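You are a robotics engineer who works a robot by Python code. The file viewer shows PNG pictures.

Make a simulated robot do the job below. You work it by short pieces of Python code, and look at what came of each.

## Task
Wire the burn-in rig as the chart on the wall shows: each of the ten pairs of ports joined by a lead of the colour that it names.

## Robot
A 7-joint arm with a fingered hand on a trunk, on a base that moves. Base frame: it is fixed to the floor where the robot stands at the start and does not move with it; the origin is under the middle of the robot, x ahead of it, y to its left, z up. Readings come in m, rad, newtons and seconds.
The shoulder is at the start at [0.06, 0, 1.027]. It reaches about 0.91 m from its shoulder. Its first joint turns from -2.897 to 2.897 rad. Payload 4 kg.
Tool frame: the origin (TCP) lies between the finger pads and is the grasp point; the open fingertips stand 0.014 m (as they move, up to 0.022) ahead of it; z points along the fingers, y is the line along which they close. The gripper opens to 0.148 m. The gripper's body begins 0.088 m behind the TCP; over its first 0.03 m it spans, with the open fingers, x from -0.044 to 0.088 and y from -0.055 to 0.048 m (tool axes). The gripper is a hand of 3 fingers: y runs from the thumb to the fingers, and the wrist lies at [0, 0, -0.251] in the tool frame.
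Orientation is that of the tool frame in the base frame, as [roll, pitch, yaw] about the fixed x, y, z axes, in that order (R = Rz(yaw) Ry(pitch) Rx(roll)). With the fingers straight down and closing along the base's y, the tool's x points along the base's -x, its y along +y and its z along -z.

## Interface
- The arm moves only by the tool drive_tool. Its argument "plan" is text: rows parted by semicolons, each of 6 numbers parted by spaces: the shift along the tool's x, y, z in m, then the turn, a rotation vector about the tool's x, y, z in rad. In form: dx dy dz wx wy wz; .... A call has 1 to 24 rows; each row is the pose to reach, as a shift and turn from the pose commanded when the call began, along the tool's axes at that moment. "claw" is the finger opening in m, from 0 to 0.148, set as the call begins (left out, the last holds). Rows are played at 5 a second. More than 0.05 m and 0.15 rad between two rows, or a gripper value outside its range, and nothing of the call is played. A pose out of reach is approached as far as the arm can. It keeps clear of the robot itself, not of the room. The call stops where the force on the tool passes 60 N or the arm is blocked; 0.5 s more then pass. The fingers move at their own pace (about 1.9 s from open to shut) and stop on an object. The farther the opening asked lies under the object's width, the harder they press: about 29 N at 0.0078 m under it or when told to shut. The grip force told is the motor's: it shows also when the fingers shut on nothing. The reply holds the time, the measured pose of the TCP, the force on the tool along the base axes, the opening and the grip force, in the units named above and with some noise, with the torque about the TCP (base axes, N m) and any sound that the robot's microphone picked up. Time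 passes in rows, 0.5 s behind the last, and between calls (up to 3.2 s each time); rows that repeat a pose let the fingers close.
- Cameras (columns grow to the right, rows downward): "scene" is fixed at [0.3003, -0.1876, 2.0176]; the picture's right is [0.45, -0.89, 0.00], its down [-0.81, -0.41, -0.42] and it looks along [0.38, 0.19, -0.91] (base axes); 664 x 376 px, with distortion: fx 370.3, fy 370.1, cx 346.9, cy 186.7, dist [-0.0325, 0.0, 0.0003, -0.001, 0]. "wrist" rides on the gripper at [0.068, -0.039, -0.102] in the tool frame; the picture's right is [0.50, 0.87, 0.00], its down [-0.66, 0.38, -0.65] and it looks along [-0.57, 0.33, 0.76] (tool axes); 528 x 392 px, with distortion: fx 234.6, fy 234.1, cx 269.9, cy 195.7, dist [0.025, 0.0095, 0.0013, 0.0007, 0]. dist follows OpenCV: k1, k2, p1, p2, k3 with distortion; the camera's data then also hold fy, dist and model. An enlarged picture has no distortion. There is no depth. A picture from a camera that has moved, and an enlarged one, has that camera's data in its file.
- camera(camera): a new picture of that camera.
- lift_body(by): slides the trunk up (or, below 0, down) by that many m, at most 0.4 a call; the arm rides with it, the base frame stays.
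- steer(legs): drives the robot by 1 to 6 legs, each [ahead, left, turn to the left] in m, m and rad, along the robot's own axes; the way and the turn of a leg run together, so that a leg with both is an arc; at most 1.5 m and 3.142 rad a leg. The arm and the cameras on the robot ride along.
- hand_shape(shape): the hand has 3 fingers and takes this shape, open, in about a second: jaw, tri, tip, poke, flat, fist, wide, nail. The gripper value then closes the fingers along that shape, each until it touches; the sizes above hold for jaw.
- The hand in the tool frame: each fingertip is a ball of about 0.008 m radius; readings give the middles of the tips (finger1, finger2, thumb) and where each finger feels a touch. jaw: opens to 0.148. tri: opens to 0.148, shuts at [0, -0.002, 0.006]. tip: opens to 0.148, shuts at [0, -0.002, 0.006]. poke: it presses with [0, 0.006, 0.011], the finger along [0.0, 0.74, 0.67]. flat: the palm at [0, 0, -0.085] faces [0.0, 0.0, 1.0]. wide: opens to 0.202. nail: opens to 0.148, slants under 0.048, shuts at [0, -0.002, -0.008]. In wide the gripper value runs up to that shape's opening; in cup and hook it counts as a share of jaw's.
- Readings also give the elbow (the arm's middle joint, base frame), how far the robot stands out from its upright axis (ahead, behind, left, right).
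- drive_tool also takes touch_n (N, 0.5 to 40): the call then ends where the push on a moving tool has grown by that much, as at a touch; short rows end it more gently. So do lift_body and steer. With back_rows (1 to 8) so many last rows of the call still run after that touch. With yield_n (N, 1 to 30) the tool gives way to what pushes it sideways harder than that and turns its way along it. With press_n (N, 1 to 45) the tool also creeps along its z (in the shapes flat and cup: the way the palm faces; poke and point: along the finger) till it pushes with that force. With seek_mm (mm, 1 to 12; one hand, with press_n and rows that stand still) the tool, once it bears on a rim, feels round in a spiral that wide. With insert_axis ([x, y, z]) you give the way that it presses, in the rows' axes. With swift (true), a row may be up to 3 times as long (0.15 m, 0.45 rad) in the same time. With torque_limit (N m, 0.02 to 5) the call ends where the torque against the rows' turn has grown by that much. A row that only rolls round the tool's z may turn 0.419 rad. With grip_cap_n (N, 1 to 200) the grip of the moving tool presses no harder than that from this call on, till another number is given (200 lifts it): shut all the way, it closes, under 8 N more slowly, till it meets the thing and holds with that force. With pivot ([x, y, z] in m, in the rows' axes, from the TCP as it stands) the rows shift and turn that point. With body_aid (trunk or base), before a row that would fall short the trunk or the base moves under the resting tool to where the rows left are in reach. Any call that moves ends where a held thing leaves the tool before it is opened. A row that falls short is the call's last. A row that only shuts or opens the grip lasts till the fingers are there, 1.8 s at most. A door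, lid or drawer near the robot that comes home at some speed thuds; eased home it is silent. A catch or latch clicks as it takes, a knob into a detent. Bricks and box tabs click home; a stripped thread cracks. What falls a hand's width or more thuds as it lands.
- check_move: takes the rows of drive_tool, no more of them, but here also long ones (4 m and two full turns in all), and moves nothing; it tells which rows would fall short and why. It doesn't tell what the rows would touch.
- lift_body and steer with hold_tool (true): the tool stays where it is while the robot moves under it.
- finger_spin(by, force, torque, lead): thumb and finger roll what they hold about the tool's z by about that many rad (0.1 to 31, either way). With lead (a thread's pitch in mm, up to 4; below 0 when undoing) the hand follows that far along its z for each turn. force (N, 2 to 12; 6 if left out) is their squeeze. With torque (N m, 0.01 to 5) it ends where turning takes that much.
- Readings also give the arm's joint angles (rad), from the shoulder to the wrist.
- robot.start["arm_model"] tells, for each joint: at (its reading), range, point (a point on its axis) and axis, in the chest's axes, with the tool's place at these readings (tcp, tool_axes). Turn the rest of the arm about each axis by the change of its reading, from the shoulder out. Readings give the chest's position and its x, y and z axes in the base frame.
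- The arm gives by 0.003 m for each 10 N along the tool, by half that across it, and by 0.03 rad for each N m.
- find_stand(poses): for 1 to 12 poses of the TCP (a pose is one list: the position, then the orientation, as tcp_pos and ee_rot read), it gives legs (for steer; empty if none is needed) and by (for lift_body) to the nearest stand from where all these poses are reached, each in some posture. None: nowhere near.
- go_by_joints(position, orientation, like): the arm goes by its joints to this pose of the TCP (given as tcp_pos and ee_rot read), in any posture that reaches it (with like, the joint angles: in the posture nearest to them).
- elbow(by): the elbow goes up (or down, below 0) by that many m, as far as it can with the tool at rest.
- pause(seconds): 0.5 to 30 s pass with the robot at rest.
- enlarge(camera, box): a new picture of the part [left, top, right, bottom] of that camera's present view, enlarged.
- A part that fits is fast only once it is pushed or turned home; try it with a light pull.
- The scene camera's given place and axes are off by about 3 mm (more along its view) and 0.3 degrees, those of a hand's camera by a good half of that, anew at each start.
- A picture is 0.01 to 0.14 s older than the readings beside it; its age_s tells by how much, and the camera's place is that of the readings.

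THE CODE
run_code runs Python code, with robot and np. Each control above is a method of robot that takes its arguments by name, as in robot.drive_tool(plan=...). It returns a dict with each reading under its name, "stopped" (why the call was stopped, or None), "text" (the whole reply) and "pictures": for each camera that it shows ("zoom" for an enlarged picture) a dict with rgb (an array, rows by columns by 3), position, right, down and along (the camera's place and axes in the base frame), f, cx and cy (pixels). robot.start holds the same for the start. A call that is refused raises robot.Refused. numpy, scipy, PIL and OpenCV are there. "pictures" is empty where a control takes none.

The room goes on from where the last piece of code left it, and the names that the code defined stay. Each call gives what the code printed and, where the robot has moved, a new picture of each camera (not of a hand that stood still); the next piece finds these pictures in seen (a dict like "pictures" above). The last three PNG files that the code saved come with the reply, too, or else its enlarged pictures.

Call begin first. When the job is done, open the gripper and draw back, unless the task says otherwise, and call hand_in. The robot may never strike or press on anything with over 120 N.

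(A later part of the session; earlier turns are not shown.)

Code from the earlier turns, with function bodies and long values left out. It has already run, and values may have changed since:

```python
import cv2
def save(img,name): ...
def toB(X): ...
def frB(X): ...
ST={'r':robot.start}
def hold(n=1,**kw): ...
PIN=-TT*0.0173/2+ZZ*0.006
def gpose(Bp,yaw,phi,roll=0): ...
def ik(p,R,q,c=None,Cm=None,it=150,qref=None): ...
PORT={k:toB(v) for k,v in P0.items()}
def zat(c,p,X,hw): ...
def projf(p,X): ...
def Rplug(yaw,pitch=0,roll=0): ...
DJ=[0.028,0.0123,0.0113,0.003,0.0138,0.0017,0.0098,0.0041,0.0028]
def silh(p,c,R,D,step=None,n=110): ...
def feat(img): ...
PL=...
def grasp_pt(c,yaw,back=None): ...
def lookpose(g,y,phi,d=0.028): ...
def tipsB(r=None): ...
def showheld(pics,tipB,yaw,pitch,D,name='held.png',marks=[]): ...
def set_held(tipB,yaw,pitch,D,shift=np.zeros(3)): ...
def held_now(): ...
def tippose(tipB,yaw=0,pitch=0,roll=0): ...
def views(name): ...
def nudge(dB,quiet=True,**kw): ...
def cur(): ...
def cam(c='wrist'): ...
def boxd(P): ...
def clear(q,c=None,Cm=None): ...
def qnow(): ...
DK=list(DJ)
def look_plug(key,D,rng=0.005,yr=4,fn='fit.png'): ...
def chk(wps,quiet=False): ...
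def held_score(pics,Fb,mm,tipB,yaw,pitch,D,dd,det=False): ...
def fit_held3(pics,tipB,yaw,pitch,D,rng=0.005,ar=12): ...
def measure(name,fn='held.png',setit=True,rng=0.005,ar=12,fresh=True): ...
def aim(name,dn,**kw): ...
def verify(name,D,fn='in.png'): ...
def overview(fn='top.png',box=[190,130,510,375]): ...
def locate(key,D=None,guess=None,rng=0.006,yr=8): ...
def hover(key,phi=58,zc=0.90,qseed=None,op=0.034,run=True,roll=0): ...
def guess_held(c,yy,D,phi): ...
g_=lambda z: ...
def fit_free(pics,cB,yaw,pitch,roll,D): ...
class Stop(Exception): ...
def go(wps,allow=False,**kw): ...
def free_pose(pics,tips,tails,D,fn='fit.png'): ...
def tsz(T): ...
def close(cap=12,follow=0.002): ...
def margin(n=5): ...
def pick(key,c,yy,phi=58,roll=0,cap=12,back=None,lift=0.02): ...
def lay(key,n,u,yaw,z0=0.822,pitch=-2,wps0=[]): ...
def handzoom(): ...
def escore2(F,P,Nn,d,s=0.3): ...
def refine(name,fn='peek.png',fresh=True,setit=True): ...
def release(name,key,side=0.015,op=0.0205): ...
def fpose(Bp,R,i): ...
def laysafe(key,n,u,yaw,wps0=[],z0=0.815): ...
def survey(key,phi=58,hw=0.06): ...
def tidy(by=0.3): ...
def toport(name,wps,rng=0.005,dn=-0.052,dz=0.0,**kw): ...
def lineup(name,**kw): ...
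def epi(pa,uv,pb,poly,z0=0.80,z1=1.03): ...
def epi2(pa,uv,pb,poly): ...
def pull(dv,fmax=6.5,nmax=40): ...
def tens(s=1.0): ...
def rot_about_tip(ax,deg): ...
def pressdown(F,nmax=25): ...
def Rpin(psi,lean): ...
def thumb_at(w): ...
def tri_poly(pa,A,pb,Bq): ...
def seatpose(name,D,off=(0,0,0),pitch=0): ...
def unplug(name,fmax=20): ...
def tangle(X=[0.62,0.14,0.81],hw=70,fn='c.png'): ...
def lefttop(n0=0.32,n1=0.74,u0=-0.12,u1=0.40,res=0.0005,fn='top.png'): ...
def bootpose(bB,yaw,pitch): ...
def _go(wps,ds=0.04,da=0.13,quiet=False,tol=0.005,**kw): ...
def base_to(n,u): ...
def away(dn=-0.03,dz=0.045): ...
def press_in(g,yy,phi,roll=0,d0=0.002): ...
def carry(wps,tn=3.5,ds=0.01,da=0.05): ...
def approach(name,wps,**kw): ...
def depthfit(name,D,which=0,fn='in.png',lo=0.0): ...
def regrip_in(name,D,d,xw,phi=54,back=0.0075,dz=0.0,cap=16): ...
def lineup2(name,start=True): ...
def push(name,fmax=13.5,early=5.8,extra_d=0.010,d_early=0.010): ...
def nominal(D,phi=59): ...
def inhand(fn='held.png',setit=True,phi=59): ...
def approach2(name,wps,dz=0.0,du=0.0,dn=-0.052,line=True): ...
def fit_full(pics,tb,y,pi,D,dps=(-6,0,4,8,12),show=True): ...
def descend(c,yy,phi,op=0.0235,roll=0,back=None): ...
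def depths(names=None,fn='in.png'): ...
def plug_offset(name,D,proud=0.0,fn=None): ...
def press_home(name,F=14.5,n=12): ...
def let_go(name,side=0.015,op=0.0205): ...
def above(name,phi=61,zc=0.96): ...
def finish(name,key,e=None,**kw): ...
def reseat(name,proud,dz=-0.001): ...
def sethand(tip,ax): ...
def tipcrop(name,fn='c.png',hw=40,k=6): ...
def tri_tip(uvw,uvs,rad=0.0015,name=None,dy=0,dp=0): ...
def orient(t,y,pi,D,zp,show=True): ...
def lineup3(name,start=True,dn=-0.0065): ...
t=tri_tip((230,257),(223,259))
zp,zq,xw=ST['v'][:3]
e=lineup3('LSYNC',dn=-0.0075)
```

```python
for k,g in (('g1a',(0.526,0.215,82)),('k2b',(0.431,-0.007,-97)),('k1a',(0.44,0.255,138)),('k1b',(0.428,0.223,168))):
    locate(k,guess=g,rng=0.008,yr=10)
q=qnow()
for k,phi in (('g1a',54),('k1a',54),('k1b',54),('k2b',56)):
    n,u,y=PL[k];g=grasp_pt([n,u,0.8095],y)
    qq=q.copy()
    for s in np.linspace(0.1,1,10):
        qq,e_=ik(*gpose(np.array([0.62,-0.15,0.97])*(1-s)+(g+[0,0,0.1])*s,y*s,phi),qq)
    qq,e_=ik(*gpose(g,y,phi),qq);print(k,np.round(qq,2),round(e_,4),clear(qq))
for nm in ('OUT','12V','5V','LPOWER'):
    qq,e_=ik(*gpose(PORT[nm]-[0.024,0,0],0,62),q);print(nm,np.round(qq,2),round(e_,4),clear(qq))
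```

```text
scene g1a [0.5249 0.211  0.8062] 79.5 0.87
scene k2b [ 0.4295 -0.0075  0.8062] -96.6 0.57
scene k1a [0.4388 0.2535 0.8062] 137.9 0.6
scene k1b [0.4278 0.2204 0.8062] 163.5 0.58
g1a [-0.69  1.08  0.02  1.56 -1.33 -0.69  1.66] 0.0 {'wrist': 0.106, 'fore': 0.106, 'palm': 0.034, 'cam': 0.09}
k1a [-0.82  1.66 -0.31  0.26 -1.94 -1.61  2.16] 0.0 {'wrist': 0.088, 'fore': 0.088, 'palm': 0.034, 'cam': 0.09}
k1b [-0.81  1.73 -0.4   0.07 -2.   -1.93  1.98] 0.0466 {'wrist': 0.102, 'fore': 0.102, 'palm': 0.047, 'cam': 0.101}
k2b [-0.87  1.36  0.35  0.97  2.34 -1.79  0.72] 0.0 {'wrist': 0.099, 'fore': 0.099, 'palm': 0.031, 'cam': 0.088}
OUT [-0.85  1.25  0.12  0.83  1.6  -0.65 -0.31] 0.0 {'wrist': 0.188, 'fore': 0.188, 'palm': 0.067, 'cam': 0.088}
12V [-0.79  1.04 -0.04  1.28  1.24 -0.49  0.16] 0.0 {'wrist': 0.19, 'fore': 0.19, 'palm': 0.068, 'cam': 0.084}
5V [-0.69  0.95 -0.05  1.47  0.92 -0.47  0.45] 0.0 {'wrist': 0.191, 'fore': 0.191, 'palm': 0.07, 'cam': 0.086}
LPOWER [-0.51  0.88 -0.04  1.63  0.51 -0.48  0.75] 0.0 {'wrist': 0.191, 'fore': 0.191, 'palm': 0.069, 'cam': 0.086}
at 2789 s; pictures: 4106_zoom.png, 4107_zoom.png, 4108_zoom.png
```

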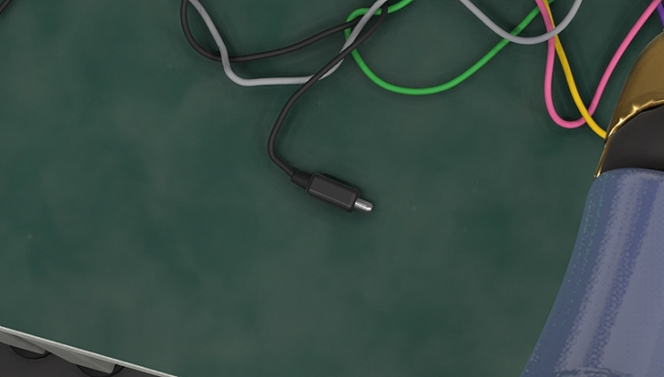

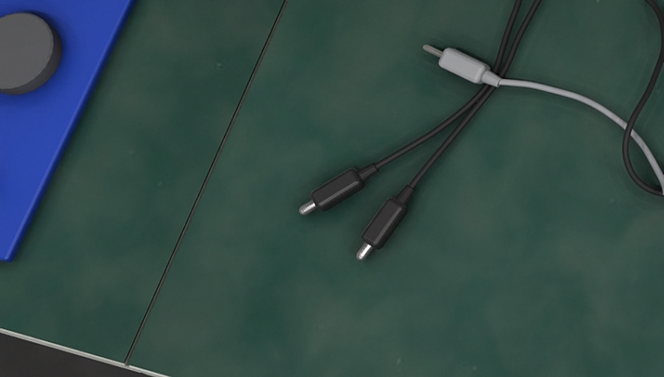

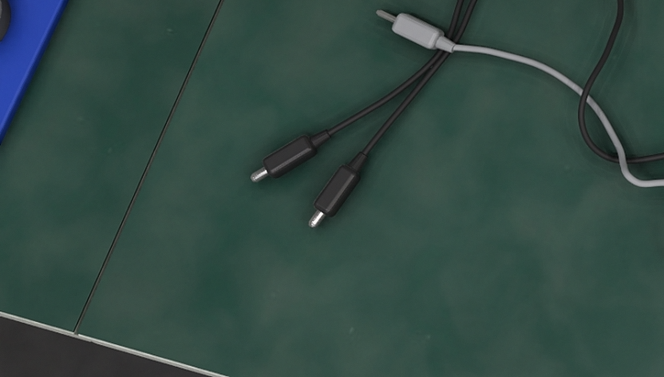

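```python
q=qnow()
for du in (0.10,0.17,0.24):
    print('--- base u',round(-0.22+du,2));S=np.array([0,-du,0])
    for k,phi in (('g1a',54),('k1a',54),('k1b',54),('k2b',56)):
        n,u,y=PL[k];g=grasp_pt([n,u,0.8095],y)+S;qq=q.copy()
        for s in np.linspace(0.1,1,10):
            qq,e_=ik(*gpose(np.array([0.62,-0.15,0.97])*(1-s)+(g+[0,0,0.1])*s,y*s,phi),qq)
        qq,e_=ik(*gpose(g,y,phi),qq);print(k,np.round(qq,2),round(e_,4))
    for nm in ('OUT','12V','5V','LPOWER'):
        qq,e_=ik(*gpose(PORT[nm]-[0.024,0,0]+S,0,62),q);print(nm,np.round(qq,2),round(e_,4))
```

```text
--- base u -0.12
g1a [-0.52  1.02 -0.    1.73 -1.39 -0.81  1.53] 0.0
k1a [-0.76  1.34 -0.27  0.97 -2.05 -1.53  1.74] 0.0
k1b [-0.73  1.65 -0.35  0.28 -2.16 -1.96  1.77] 0.0033
k2b [-0.67  1.19  0.36  1.41  2.25 -1.59  0.82] 0.0
OUT [-0.79  1.04 -0.04  1.27  1.25 -0.49  0.15] 0.0
12V [-0.64  0.93 -0.05  1.52  0.78 -0.47  0.55] 0.0
5V [-0.5   0.88 -0.04  1.64  0.49 -0.48  0.76] 0.0
LPOWER [-0.3   0.85 -0.02  1.71  0.12 -0.49  0.99] 0.0
--- base u -0.05
g1a [-0.39  1.   -0.02  1.8  -1.49 -0.89  1.48] 0.0
k1a [-0.68  1.26 -0.28  1.16 -2.11 -1.53  1.59] 0.0
k1b [-0.71  1.44 -0.34  0.76 -2.31 -1.85  1.48] 0.0
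k2b [-0.55  1.11  0.34  1.61  2.18 -1.48  0.84] 0.0
OUT [-0.69  0.96 -0.05  1.45  0.92 -0.47  0.44] 0.0
12V [-0.5   0.88 -0.04  1.63  0.48 -0.48  0.76] 0.0
5V [-0.35  0.85 -0.03  1.7   0.21 -0.49  0.93] 0.0
LPOWER [-0.14  0.85 -0.    1.71 -0.14 -0.5   1.13] 0.0
--- base u 0.02
g1a [-0.26  0.99 -0.06  1.82 -1.61 -0.96  1.46] 0.0
k1a [-0.59  1.22 -0.32  1.26 -2.17 -1.56  1.46] 0.0
k1b [-0.66  1.36 -0.41  0.96 -2.36 -1.82  1.29] 0.0
k2b [-0.44  1.05  0.29  1.76  2.09 -1.37  0.85] 0.0
OUT [-0.56  0.9  -0.05  1.58  0.61 -0.47  0.67] 0.0
12V [-0.35  0.85 -0.03  1.69  0.21 -0.49  0.94] 0.0
5V [-0.2   0.84 -0.01  1.71 -0.05 -0.5   1.08] 0.0
LPOWER [ 0.02  0.87  0.03  1.66 -0.39 -0.49  1.28] 0.0
at 2789 s; pictures: none, as the robot has not moved
```

```python
print(np.round(tipsB(),3));assert tipsB()[:,2].min()>0.98
base_to(-0.01,0.0)
ok=hover('g1a',53,1.0)
if ok:
    tidy();hold(2);c,yy,sc=look_plug('g1a',DJ,0.007,6)
```

```text
[[ 0.65  -0.218  1.076]
 [ 0.632 -0.241  1.039]
 [ 0.633 -0.192  1.039]]
steer [-0.046  0.216  0.003] None []
robot [-0.0142, -0.0038, 0.002] chest [-0.0118 -0.0006  1.1056] tcp [0.6315 0.008  1.0551]
q goal [-0.29  0.82 -0.04  1.88 -1.66 -0.92  1.6 ] 6.405139915782066e-06 {'wrist': 0.11, 'fore': 0.11, 'palm': 0.035, 'cam': 0.091}
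every row is in reach
least clearance 0.056
t=2799 B [0.5113 0.204  0.8409] F [ 0.7 -0.   0.6] w 0.0337 ff 0.0 stop: None
[-0.13  0.91  0.16  1.9  -1.69 -0.78  1.48]
elbow [ 0.336 -0.029  1.287] [-0.13  0.91  0.15  1.9  -1.69 -0.78  1.48] None ['out of reach, approached as far as the arm can: row 1'] tcp-cmd [ 1.8 -0.3 -0.6]
plug g1a [0.5261 0.2114 0.8062] 79.1 score 0.84 vs map [1.2 0.4] -0.4
at 2801 s; pictures: scene, wrist, fit.png
```

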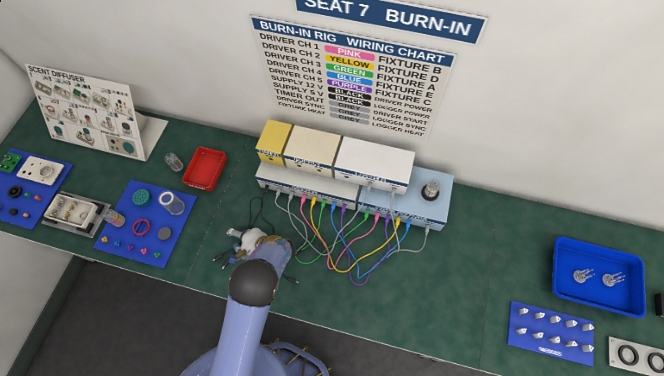

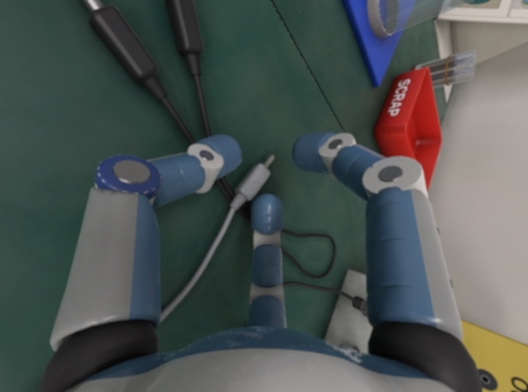

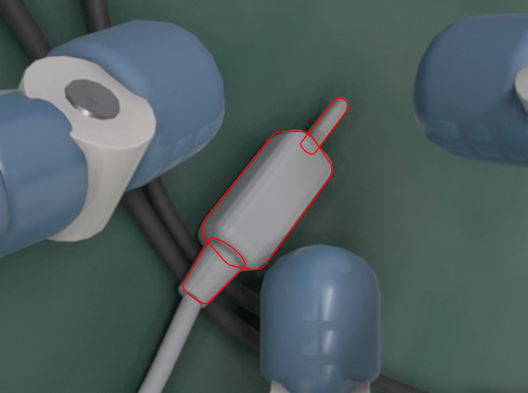

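```python
W=cam();zp=zat('wrist',W,frB([PL['g1a'][0],PL['g1a'][1],0.806]),70)
def onplane(p,uv,z):
    d=p['along']+p['right']*(uv[0]-p['cx'])/p['f']+p['down']*(uv[1]-p['cy'])/p['f'];s=(z-p['position'][2])/d[2];return toB(p['position']+d*s)
h=np.array([np.cos(np.radians(yy)),np.sin(np.radians(yy)),0]);l=np.array([-h[1],h[0],0])
for uv in ((97,10),(160,190),(190,243),(240,295),(260,305),(395,385)):
    X=onplane(zp,uv,0.802)-c;print(uv,'along %.1f left %.1f'%(X@h*1e3,X@l*1e3))
T=(tipsB()-toB(cur()[0]+cur()[1]@PIN));print(np.round(np.c_[T@h,T@l,T[:,2]]*1e3,1))
```

```text
(97, 10) along -1.7 left 46.0
(160, 190) along -14.1 left 16.4
(190, 243) along -16.4 left 4.9
(240, 295) along -15.7 left -11.0
(260, 305) along -13.9 left -16.4
(395, 385) along -1.3 left -61.6
[[ 20.6  -1.3  25.6]
 [ -1.8 -22.9  -3.9]
 [ -2.5  19.7  -4.2]]
at 2801 s; pictures: 4122_zoom.png
```

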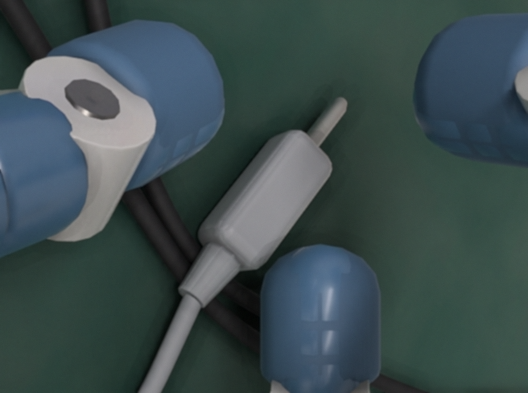

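```python
m=pick('g1a',c,yy,53,lift=0.012,cap=12,back=0.001)
W=cam();z=zat('wrist',W,frB(held_now()[0]-h*0.025),80);save(g_(z),'c.png')
```

```text
down at pinch z 0.8075 F [ 0.4 -1.2  8.3] w 0.0202 touch [None, None, [-14.1, -14.2, 15.6]] tips z [0.83   0.8074 0.8075]
closed: w 0.0067 ff 12.2 F [0.3 0.2 6.7] tips [[5.6, 0.7, 7.0], [-4.7, 12.8, 5.6], [-4.9, -9.4, 5.4]] touch [[3.2, 0.5, 13.1], [-4.6, 7.4, 5.2], [-5.4, -4.2, 5.1]]
margin 3.3 mm top ahead 3.6 touch [[-1.6, 1.4, 7.9], [-6.1, 8.0, 6.0], [-6.2, -4.5, 6.2]] top tip [3.9 0.  5.2] w 0.0063 ff 8.4
at 2817 s; pictures: scene, wrist, c.png
```

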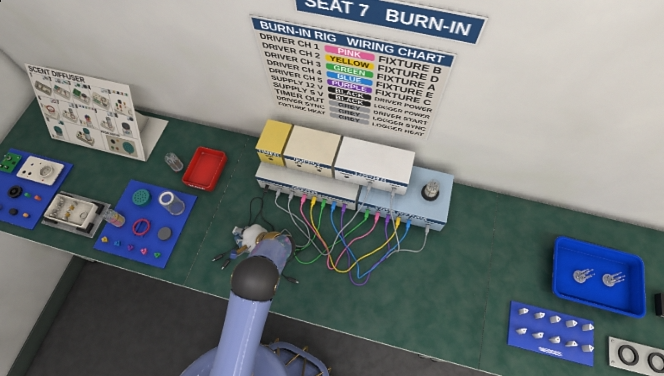

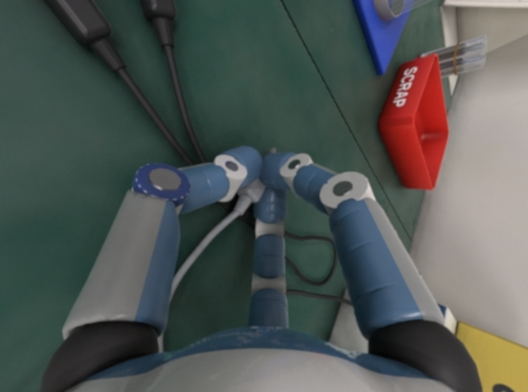

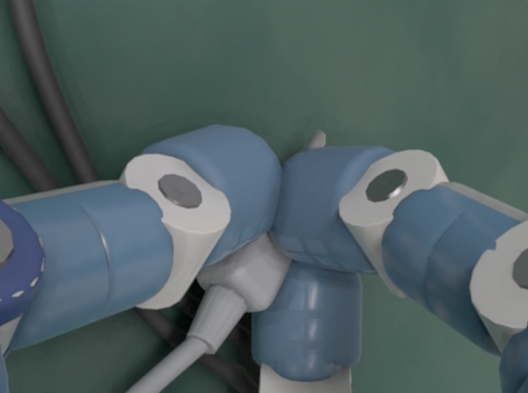

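```python
laysafe('g1a',0.542,0.260,72,z0=0.818)
r=hold(2,claw=0.034);n,u,y=PL['g1a'];g=grasp_pt([n,u,0.8095],y);r=go(lookpose(g,y,56),ds=0.01);hold(2);c,yy,sc=look_plug('g1a',DJ,0.008,10)
```

```text
t=2818 B [0.5396 0.2532 0.8311] F [-0.4 -0.9 -0.1] w 0.0063 ff 9.0 stop: None
laid at 0.803 [-0.1  0.1  3.2]
>> ['stopped in row 5: the held thing left the tool; the commanded pose is now the measured one']
t=2830 B [0.5401 0.2515 0.8315] F [-0.2  0.  -0.5] w 0.0175 ff 0.1 stop: stopped in row 5: the held thing left the tool; the commanded pose is now the measured one
let go early
t=2833 B [0.5223 0.2457 0.8414] F [ 0.1  0.2 -0.5] w 0.0338 ff 0.1 stop: None
plug g1a [0.5411 0.2521 0.8062] 74.5 score 0.87 vs map [ 0.6 -0.5] 2.5
at 2834 s; pictures: scene, wrist, fit.png
```

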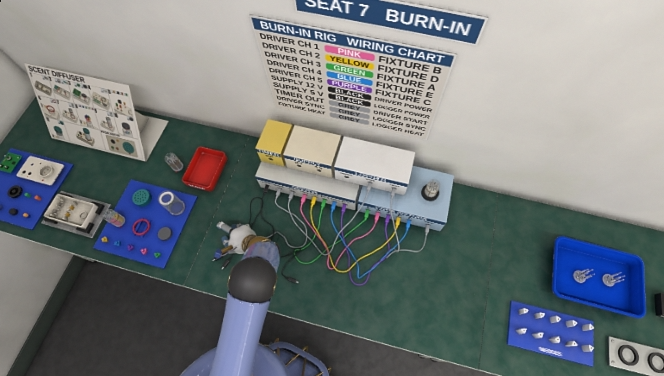

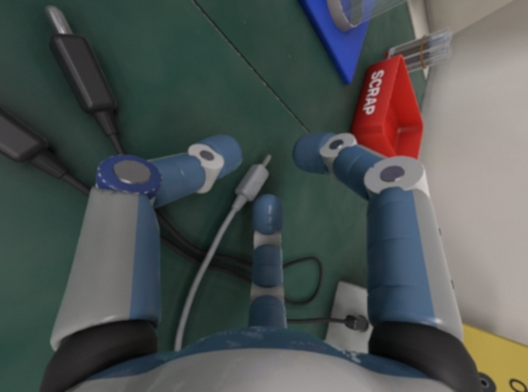

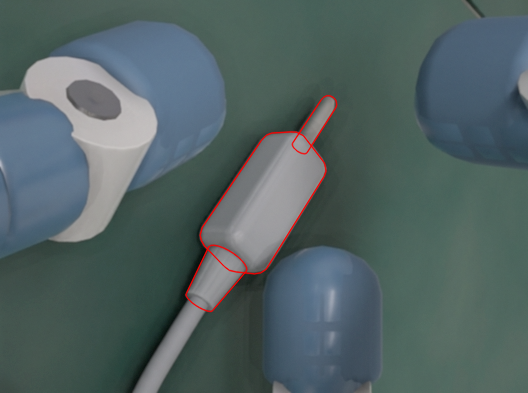

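```python
m=pick('g1a',c,yy,54,lift=0.012,cap=13,back=0.007);res=inhand()
```

```text
down at pinch z 0.8045 F [ 0.1  0.9 11.1] w 0.0201 touch [None, [-16.0, 18.6, 10.8], [-14.5, -13.9, 15.5]] tips z [0.8317 0.809  0.8093]
closed: w 0.0095 ff 12.5 F [-1.3  0.6  6.6] tips [[6.3, -0.2, 5.6], [-4.7, 13.2, 5.6], [-6.0, -9.0, 4.9]] touch [[3.4, -0.8, 13.3], [-4.9, 7.7, 5.9], [-5.5, -5.0, 5.9]]
margin 2.8 mm top ahead 5.0 touch [[-1.1, -0.0, 8.2], [-6.3, 7.1, 4.9], [-5.5, -4.9, 5.0]] top tip [ 3.5 -1.2  3.6] w 0.0095 ff 8.6
inhand [0.5424 0.2749 0.8159] yaw 72.5 pitch -11.8 score 3.63
held: tip(t,s,z) [ 9.778  -4.8023 28.9119] ax [0.4093 0.0346 0.9117] phi 65.8
tips above plug axis [ 4.6 -3.3 -4.5] behind the pin tip [-25.5 -27.8 -28.3]
at 2854 s; pictures: scene, wrist, held.png
```

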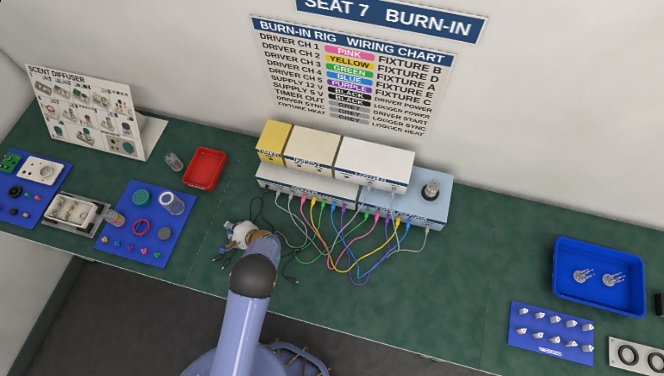

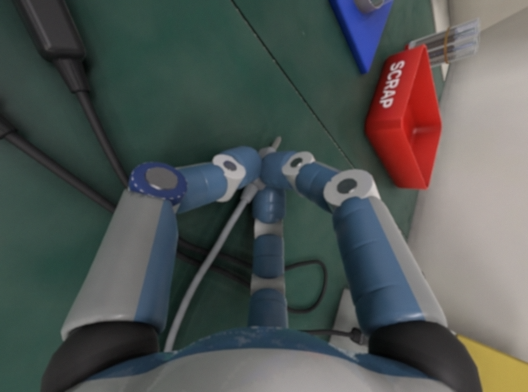

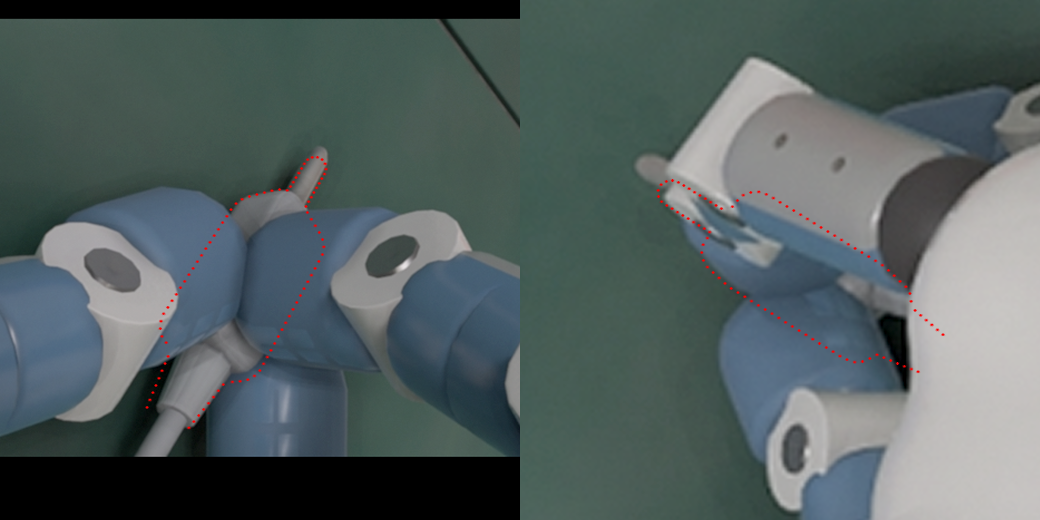

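```python
sethand([6.8,-1.0,38.5],[0.48,0.0,0.877])
wps=[tippose([0.546,0.275,0.86],72,-3),tippose([0.575,0.25,0.92],50,0),tippose([0.62,0.20,0.955],22,0),tippose([0.665,0.17,0.955],0,0)]
r=carry(wps,tn=3,ds=0.01);m=margin(2);lefttop()
```

```text
every row is in reach
t=2863 B [0.6268 0.169  0.9683] F [-0.4  0.2 -0.4] w 0.0099 ff 8.8 stop: None
margin 1.7 mm top ahead 3.4 touch [[-2.4, -1.2, 7.0], [-5.9, 6.9, 4.8], [-5.2, -5.0, 5.0]] top tip [ 3.5 -1.2  3.6] w 0.0099 ff 9.5
at 2864 s; pictures: scene, wrist, top.png
```

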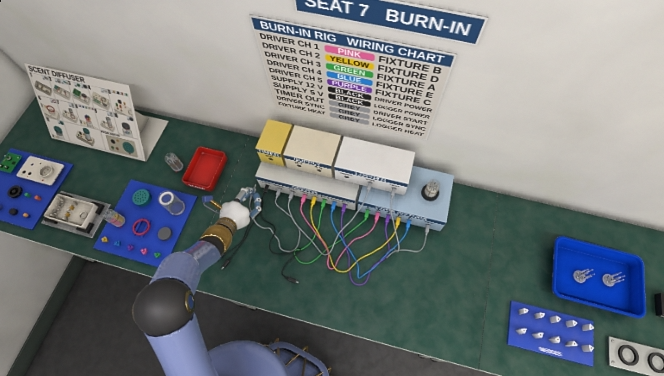

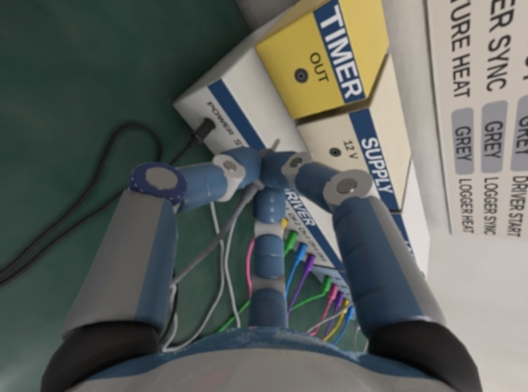

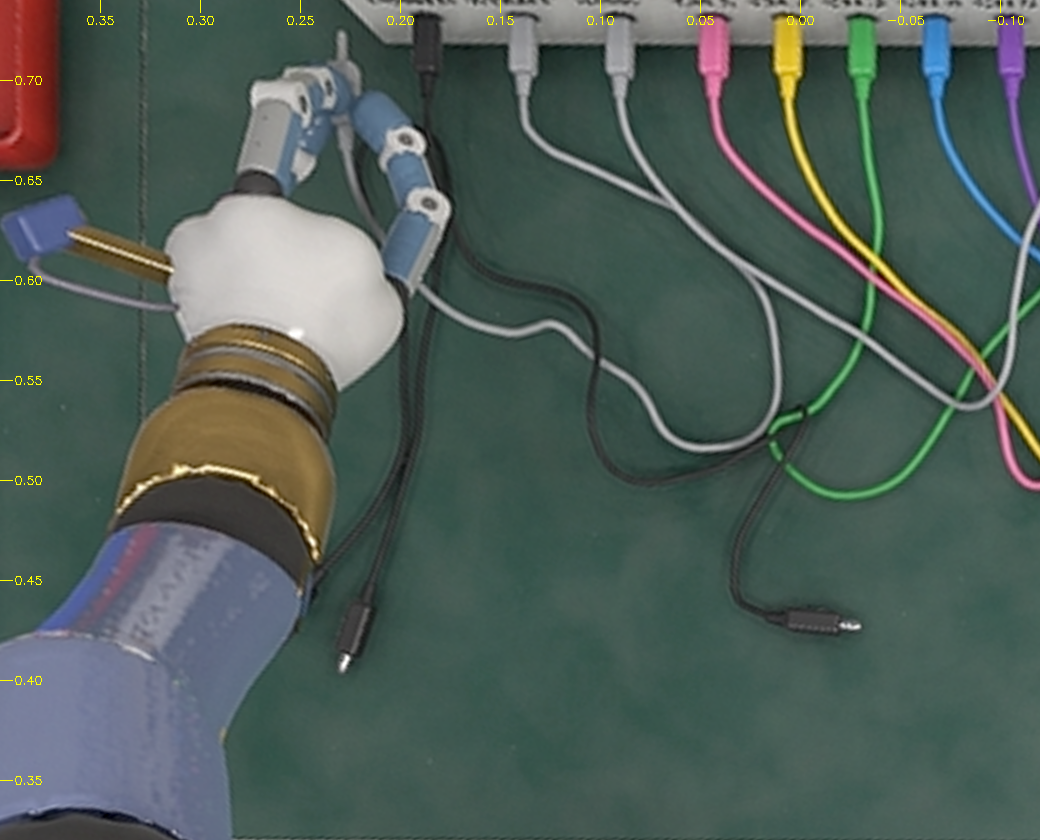

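```python
def arrive(name,dn=-0.0095):
    r=carry([tippose(PORT[name]+[-0.06,0,0.008])],tn=3,ds=0.01);tidy();r=go(tippose(PORT[name]+[-0.022,0,0]),ds=0.006,touch_n=3)
    if r['stopped']: raise Stop(r['stopped'])
    m=margin(2);zp,zq,xw=views(name);r=go(aim(name,dn),ds=0.003,touch_n=3,quiet=True);tipcrop(name)
arrive('OUT')
```

```text
every row is in reach
t=2867 B [0.6833 0.1636 0.9471] F [0.3 0.5 0.8] w 0.0099 ff 9.2 stop: None
elbow [0.282 0.088 1.328] [-0.6   0.75  0.01  1.86  0.66 -0.61  0.68] None ['out of reach, approached as far as the arm can: row 1'] tcp-cmd [ 0.1 -1.   2.3]
t=2870 B [0.7199 0.1633 0.9394] F [-0.3  0.2 -0.8] w 0.0099 ff 9.2 stop: None
margin 1.8 mm top ahead 4.2 touch [[-2.2, -1.8, 7.0], [-6.7, 6.9, 4.4], [-4.9, -4.9, 4.0]] top tip [ 3.5 -1.2  3.6] w 0.0099 ff 9.8
wrist shift [ 0.2  -0.48  0.59] ['OUT'] scene shift [ 0.63 -0.27  0.27] ['12V', 'OUT']
wrist shift [ 0.42 -0.22  0.66] ['OUT'] scene shift [ 0.61 -0.2   0.33] ['12V', 'OUT']
[246 247] [342 103] px/mm 26.238577138252243
[244 246] [280 164] px/mm 10.675304244681277
tip-port [-9.27  0.26  0.08] -8.10032804517418e-16 -5.321564012927407e-15
at 2873 s; pictures: scene, wrist, c.png, peek.png
```

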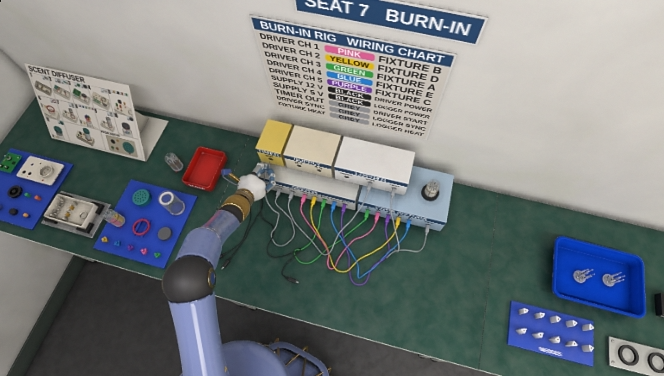

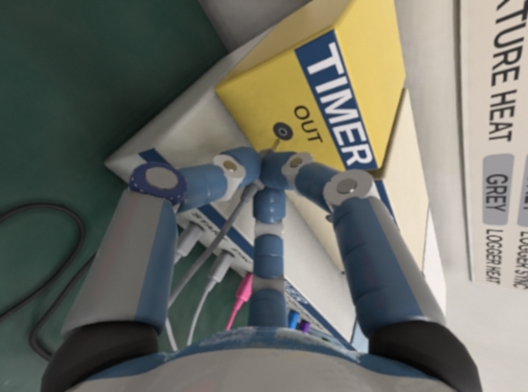

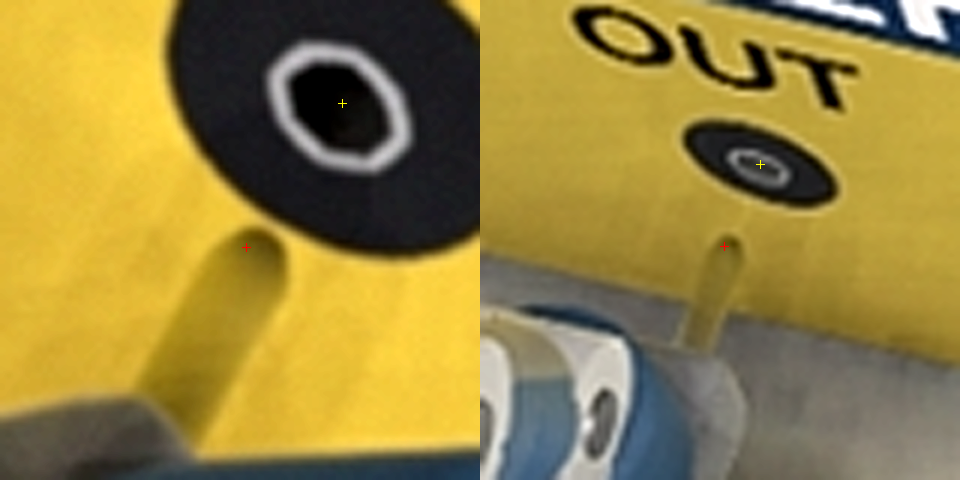

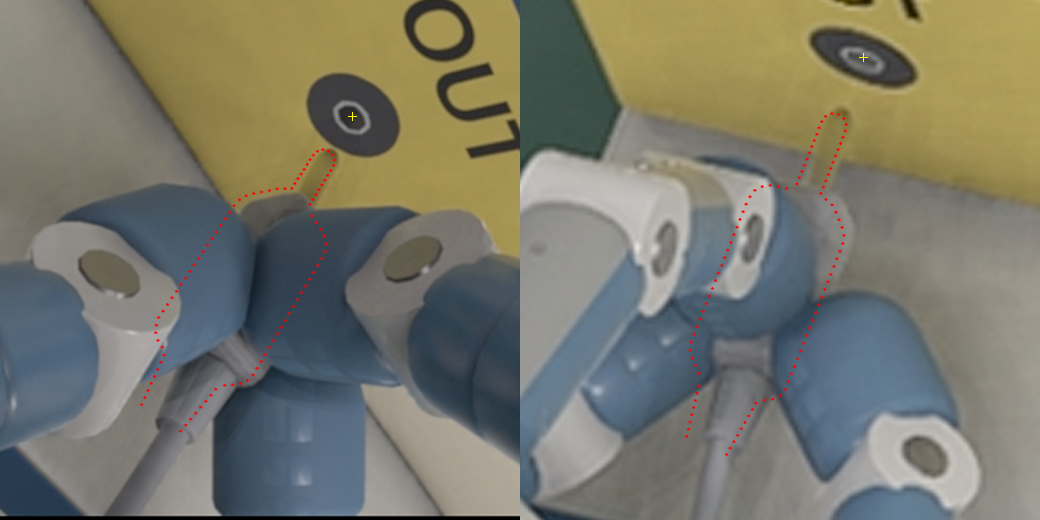

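```python
t=tri_tip((250,265),(248,251));zp,zq,xw=ST['v'][:3]
def orient2(t,y,pi,D,pics,ry=10,rp=8):
    off=D[0]/2+D[4];mm=[p['f']/((frB(t)-p['position'])@p['along'])*0.001 for p in pics];Fb=[cv2.GaussianBlur(feat(p['rgb']),(0,0),max(0.2*m,0.7)) for p,m in zip(pics,mm)];S=[]
    for dp in np.arange(-rp,rp+.1,2):
        row=[]
        for dy in np.arange(-ry,ry+.1,0.5):
            R=Rplug(y+dy,pi+dp);c=frB(t)-R[:,0]*off;s=0
            for i,p in enumerate(pics):
                P,Nn,ID=silh(p,c,R,D);ax=projf(p,frB(t))-projf(p,c);ax/=np.linalg.norm(ax);na=Nn@ax
                s+=sum(w*escore2(Fb[i],P[k],Nn[k],max(0.4*mm[i],1.0)) for k,w in ((ID==1,1.0),(ID==2,1.0),((ID==0)&(na<-0.1),0.8 if i==0 else 0.3)) if k.any())
            row.append(s)
        j=int(np.argmax(row));S.append((row[j],y-ry+0.5*j,pi+dp))
    print(' '.join('p%.0f:y%.1f(%.2f)'%(p_,y_,s_) for s_,y_,p_ in S));return max(S)
orient(t,0,0,DJ,zp);s_,y2,p2=orient2(t,0,0,DJ,[zp,zq]);showheld([zp,zq],t,y2,p2,DJ,'held.png',[PORT['OUT']])
```

```text
resid mm [ 0. -0.  0.  0.] change [ 1.12 -0.57  0.06]
held: tip(t,s,z) [ 7.3856 -0.4331 39.4518] ax [ 0.4801 -0.      0.8772] phi 61.3
p-8:y-7.5(1.68) p-6:y-1.5(1.71) p-4:y-0.5(1.87) p-2:y1.0(1.95) p0:y2.5(2.01) p2:y4.0(1.85) p4:y5.5(1.74) p6:y7.5(1.56) p8:y8.0(1.37)
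p-8:y-7.5(2.77) p-6:y-1.5(2.69) p-4:y-0.5(2.78) p-2:y1.0(3.02) p0:y2.5(3.10) p2:y4.0(2.83) p4:y5.5(2.57) p6:y7.0(2.36) p8:y2.5(2.18)
at 2873 s; pictures: held.png
```

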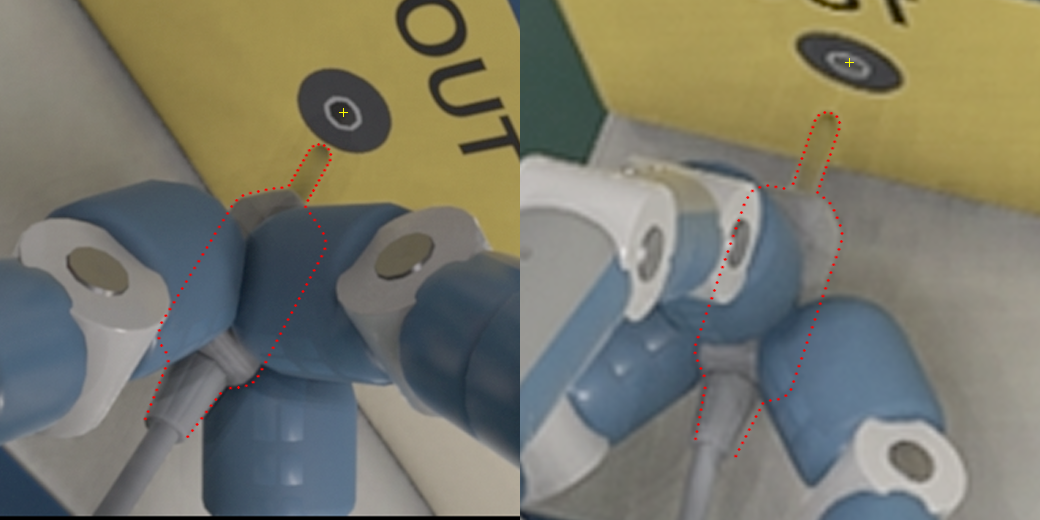

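```python
set_held(t,2.0,-0.6,DJ,xw);e=lineup3('OUT',dn=-0.0075)
```

```text
held: tip(t,s,z) [ 7.3856 -0.4331 39.4518] ax [ 0.4706 -0.0349  0.8817] phi 61.9
wrist shift [ 0.82 -0.55  1.39] ['OUT'] scene shift [ 0.61 -0.21  0.33] ['12V', 'OUT']
tip-port [-7.11 -0.34  0.72]
wrist shift [ 0.63 -0.65  1.24] ['OUT'] scene shift [ 0.61 -0.2   0.33] ['12V', 'OUT']
tip-port [-7.29 -0.19  0.07]
wrist shift [ 0.65 -0.63  1.26] ['OUT'] scene shift [ 0.61 -0.2   0.33] ['12V', 'OUT']
[243 246] [308 121] px/mm 26.097925494012834
[243 247] [268 182] px/mm 10.668876662718501
tip-port [-7.27 -0.18  0.09] -3.4768460107790372e-15 -2.029465338675473e-15
at 2877 s; pictures: scene, wrist, c.png, peek.png
```

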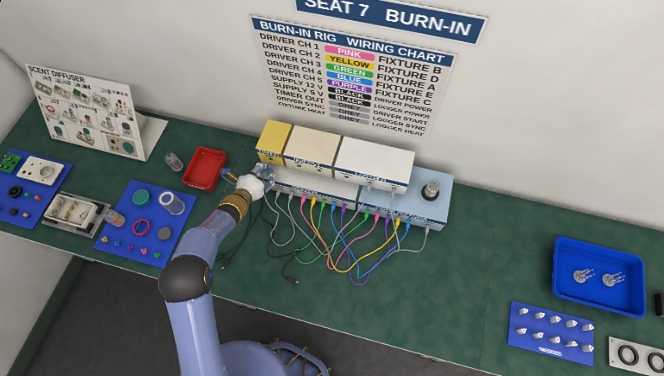

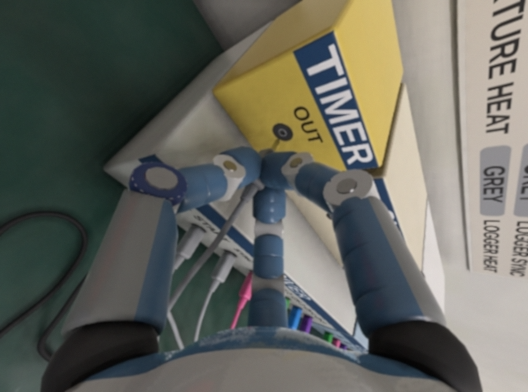

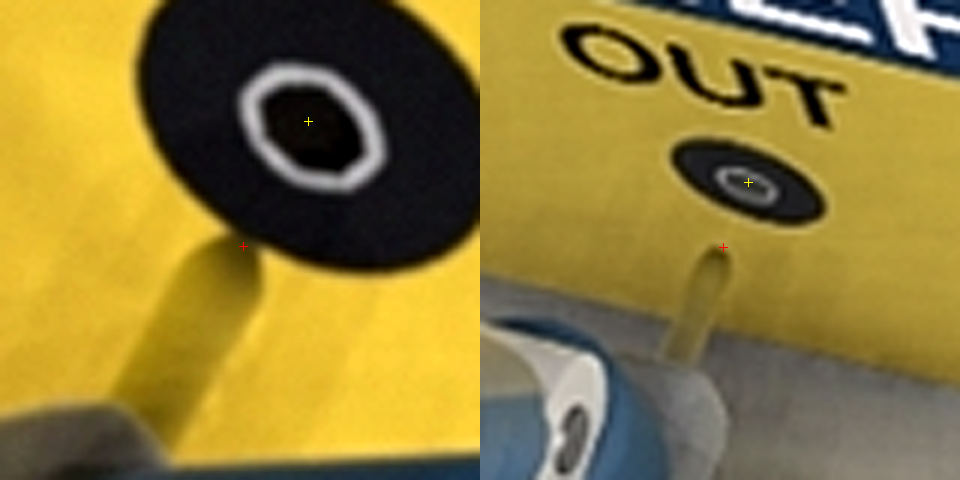

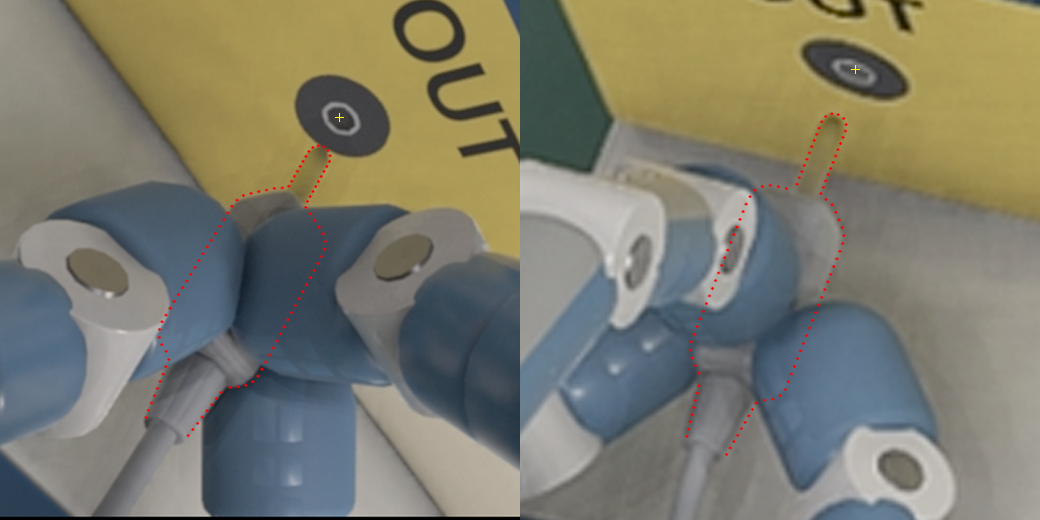

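```python
hold(1,grip_cap_n=16);ok=finish('OUT','g1a',e)
```

```text
>> ['heard: snap']
0.5:0.4/0.1/-0.1(12) 2.0:0.1/-0.0/-0.0(12) 3.5:1.0/-0.1/0.2(12) 5.0:1.9/-0.3/0.6(11) 6.5:3.5/0.3/1.3(16) 8.0:4.5/0.3/0.7(15) 9.5:3.2/0.3/0.7(16) 11.0:4.3/-0.1/0.9(16) 12.5:6.4/-0.1/1.6(16) 14.0:8.3/-0.3/1.6(16) 15.5:9.9/-0.2/1.6(16) 17.0:11.8/-0.4/2.2(16) 18.5:9.1/-0.3/1.1(16)
SNAP ff 16.1 [[-1.7, -1.6, 7.4], [-6.3, 7.0, 4.2], [-5.4, -5.4, 4.5]]
9.2/-0.2/1.6 10.6/0.1/2.3 12.9/-0.9/2.1 15.2/-1.2/2.2 [[-1.2, -0.0, 8.7], [-7.1, 7.2, 3.7], [-5.0, -5.0, 4.0]]
open [ 0.2 -0.1 -0.1] 0.0203 None
at 2916 s; pictures: scene, wrist, in.png
```

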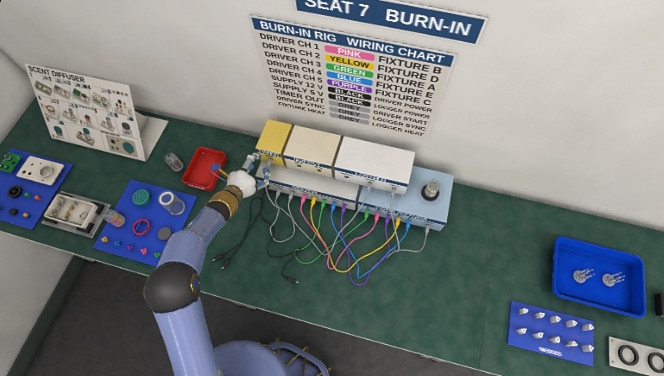

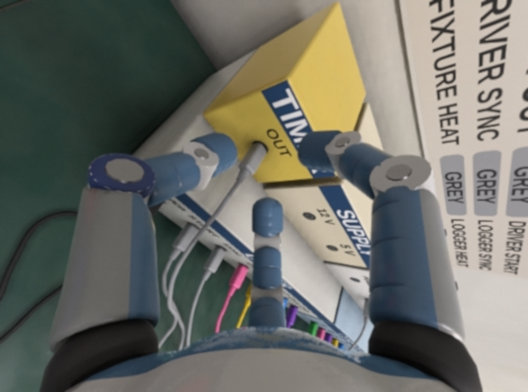

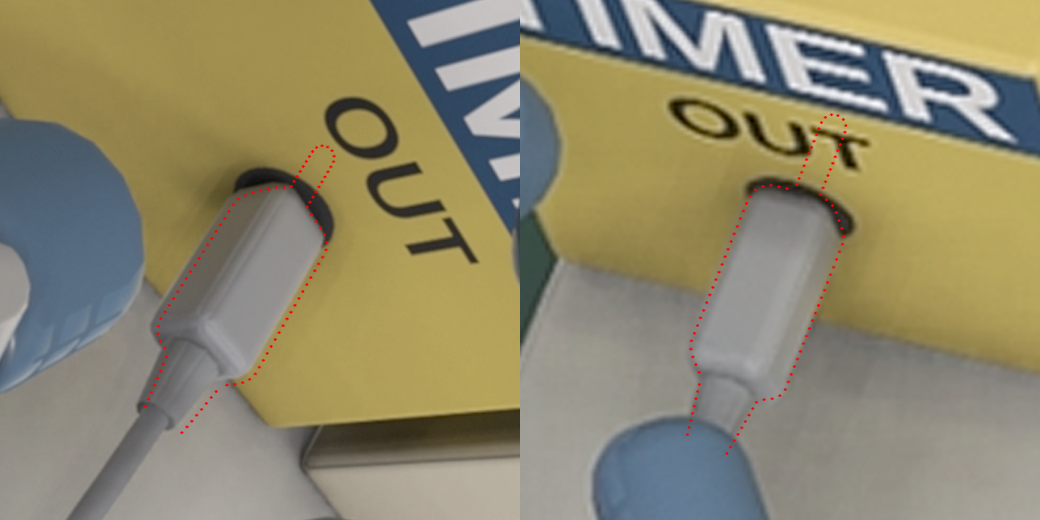

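```python
away(-0.04,0.03);r=nudge([-0.05,0.0,0.04],ds=0.02);r=nudge([0,-0.36,0],ds=0.03)
lefttop();z=tangle([0.60,0.12,0.805],50)
```

```text
at 2922 s; pictures: scene, wrist, top.png, c.png
```

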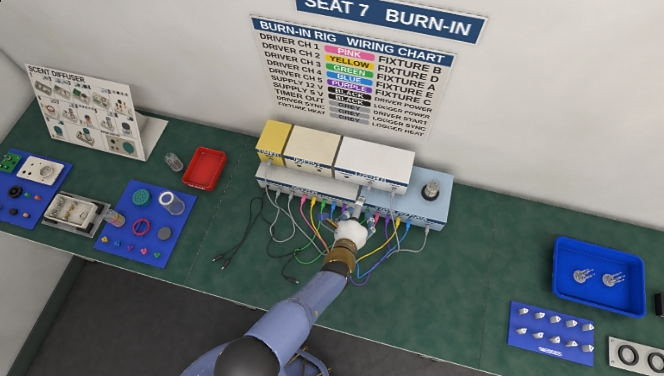

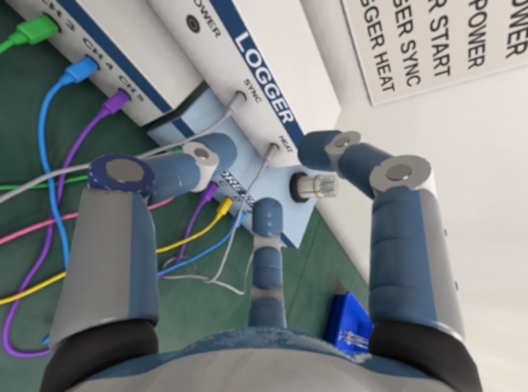

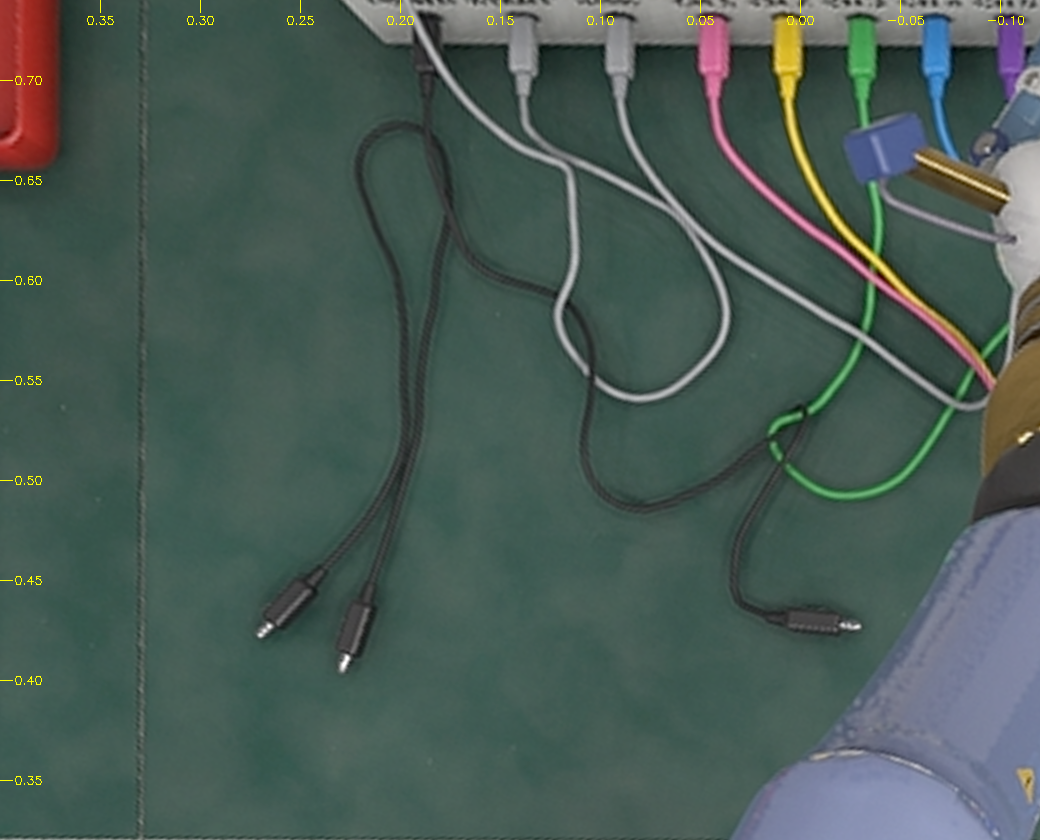

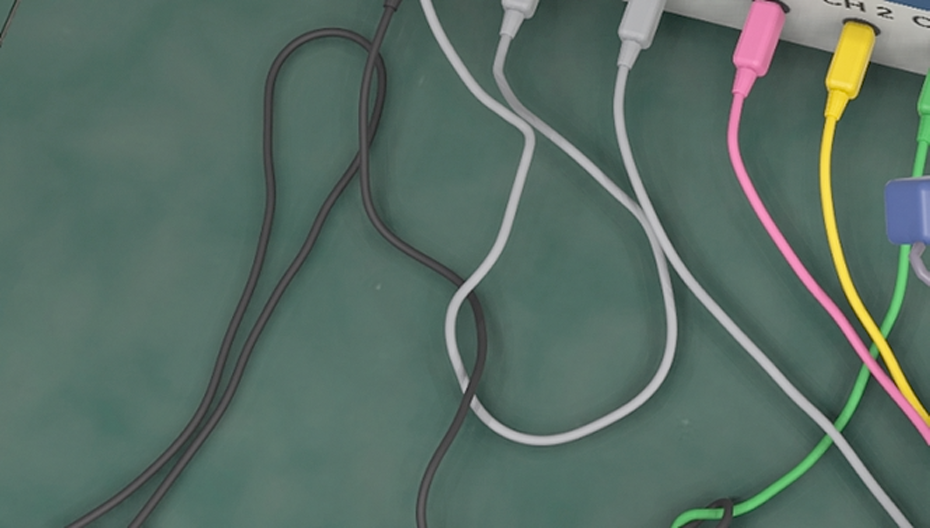

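```python
locate('k2b')
ok=hover('k2b',55,1.0)
if ok:
    tidy();hold(2);c,yy,sc=look_plug('k2b',DK,0.006,6)
```

```text
scene k2b [ 0.4291 -0.0077  0.8062] -95.1 0.58
q goal [-0.46  0.89  0.31  1.82  2.16 -1.4   0.77] 8.162087187476094e-08 {'wrist': 0.103, 'fore': 0.103, 'palm': 0.032, 'cam': 0.089}
every row is in reach
least clearance 0.053
t=2930 B [0.4424 0.0019 0.8425] F [-0.4 -0.  -1. ] w 0.0353 ff 0.1 stop: None
[-0.35  1.05  0.45  1.73  2.03 -1.49  0.85]
elbow [0.329 0.093 1.26 ] [-0.54  0.99  0.2   1.74  2.18 -1.34  0.76] None ['out of reach, approached as far as the arm can: row 1'] tcp-cmd [-1.6  0.6  1.9]
plug k2b [ 0.4332 -0.0057  0.8062] -95.5 score 0.51 vs map [4.2 2. ] -0.3
at 2931 s; pictures: scene, wrist, fit.png
```

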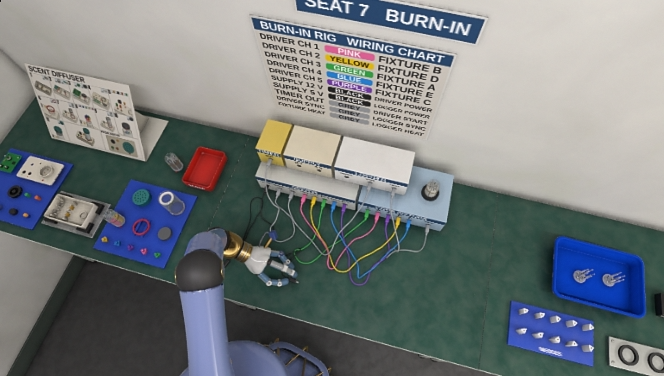

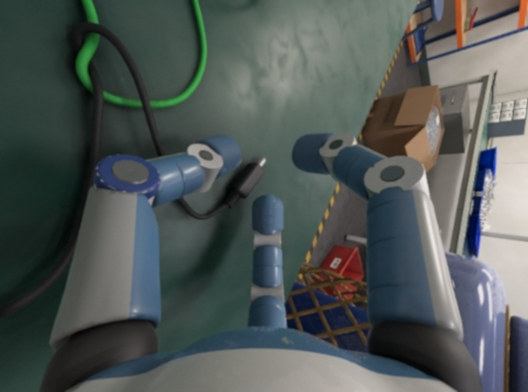

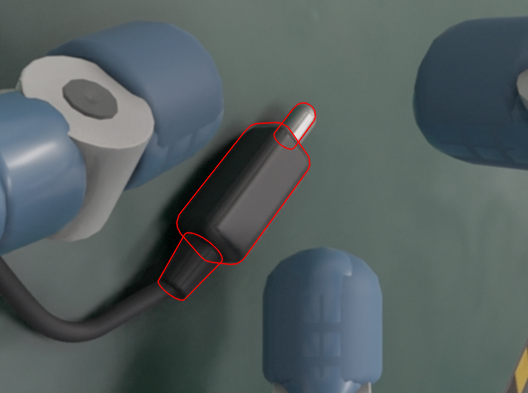

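```python
m=pick('k2b',c,yy,54,lift=0.012,cap=13,back=0.007);res=inhand()
```

```text
down at pinch z 0.8055 F [ 2.2 -0.4  6.5] w 0.0166 touch [None, [-10.3, 10.8, 8.1], [-12.5, -10.8, 13.4]] tips z [0.8266 0.8094 0.8103]
closed: w 0.0144 ff 13.0 F [ 1.4 -0.1  7. ] tips [[4.5, 0.6, 0.3], [-4.8, 12.5, 5.4], [-5.5, -10.1, 4.1]] touch [[2.4, 3.6, 9.5], [-4.2, 6.5, 3.7], [-6.7, -5.0, 5.4]]
margin 2.2 mm top ahead 5.6 touch [[-0.4, 3.7, 8.0], [-4.1, 6.8, 3.8], [-5.6, -5.1, 4.0]] top tip [ 3.4 -0.7  1.1] w 0.0133 ff 13.4
inhand [ 0.4294 -0.031   0.8084] yaw -94.8 pitch -9.3 score 4.02
held: tip(t,s,z) [ 4.8095  1.3995 36.5328] ax [ 0.4494 -0.0124  0.8933] phi 63.3
tips above plug axis [14.7  5.6  5.4] behind the pin tip [-32.3 -33.1 -33.5]
at 2948 s; pictures: scene, wrist, held.png
```

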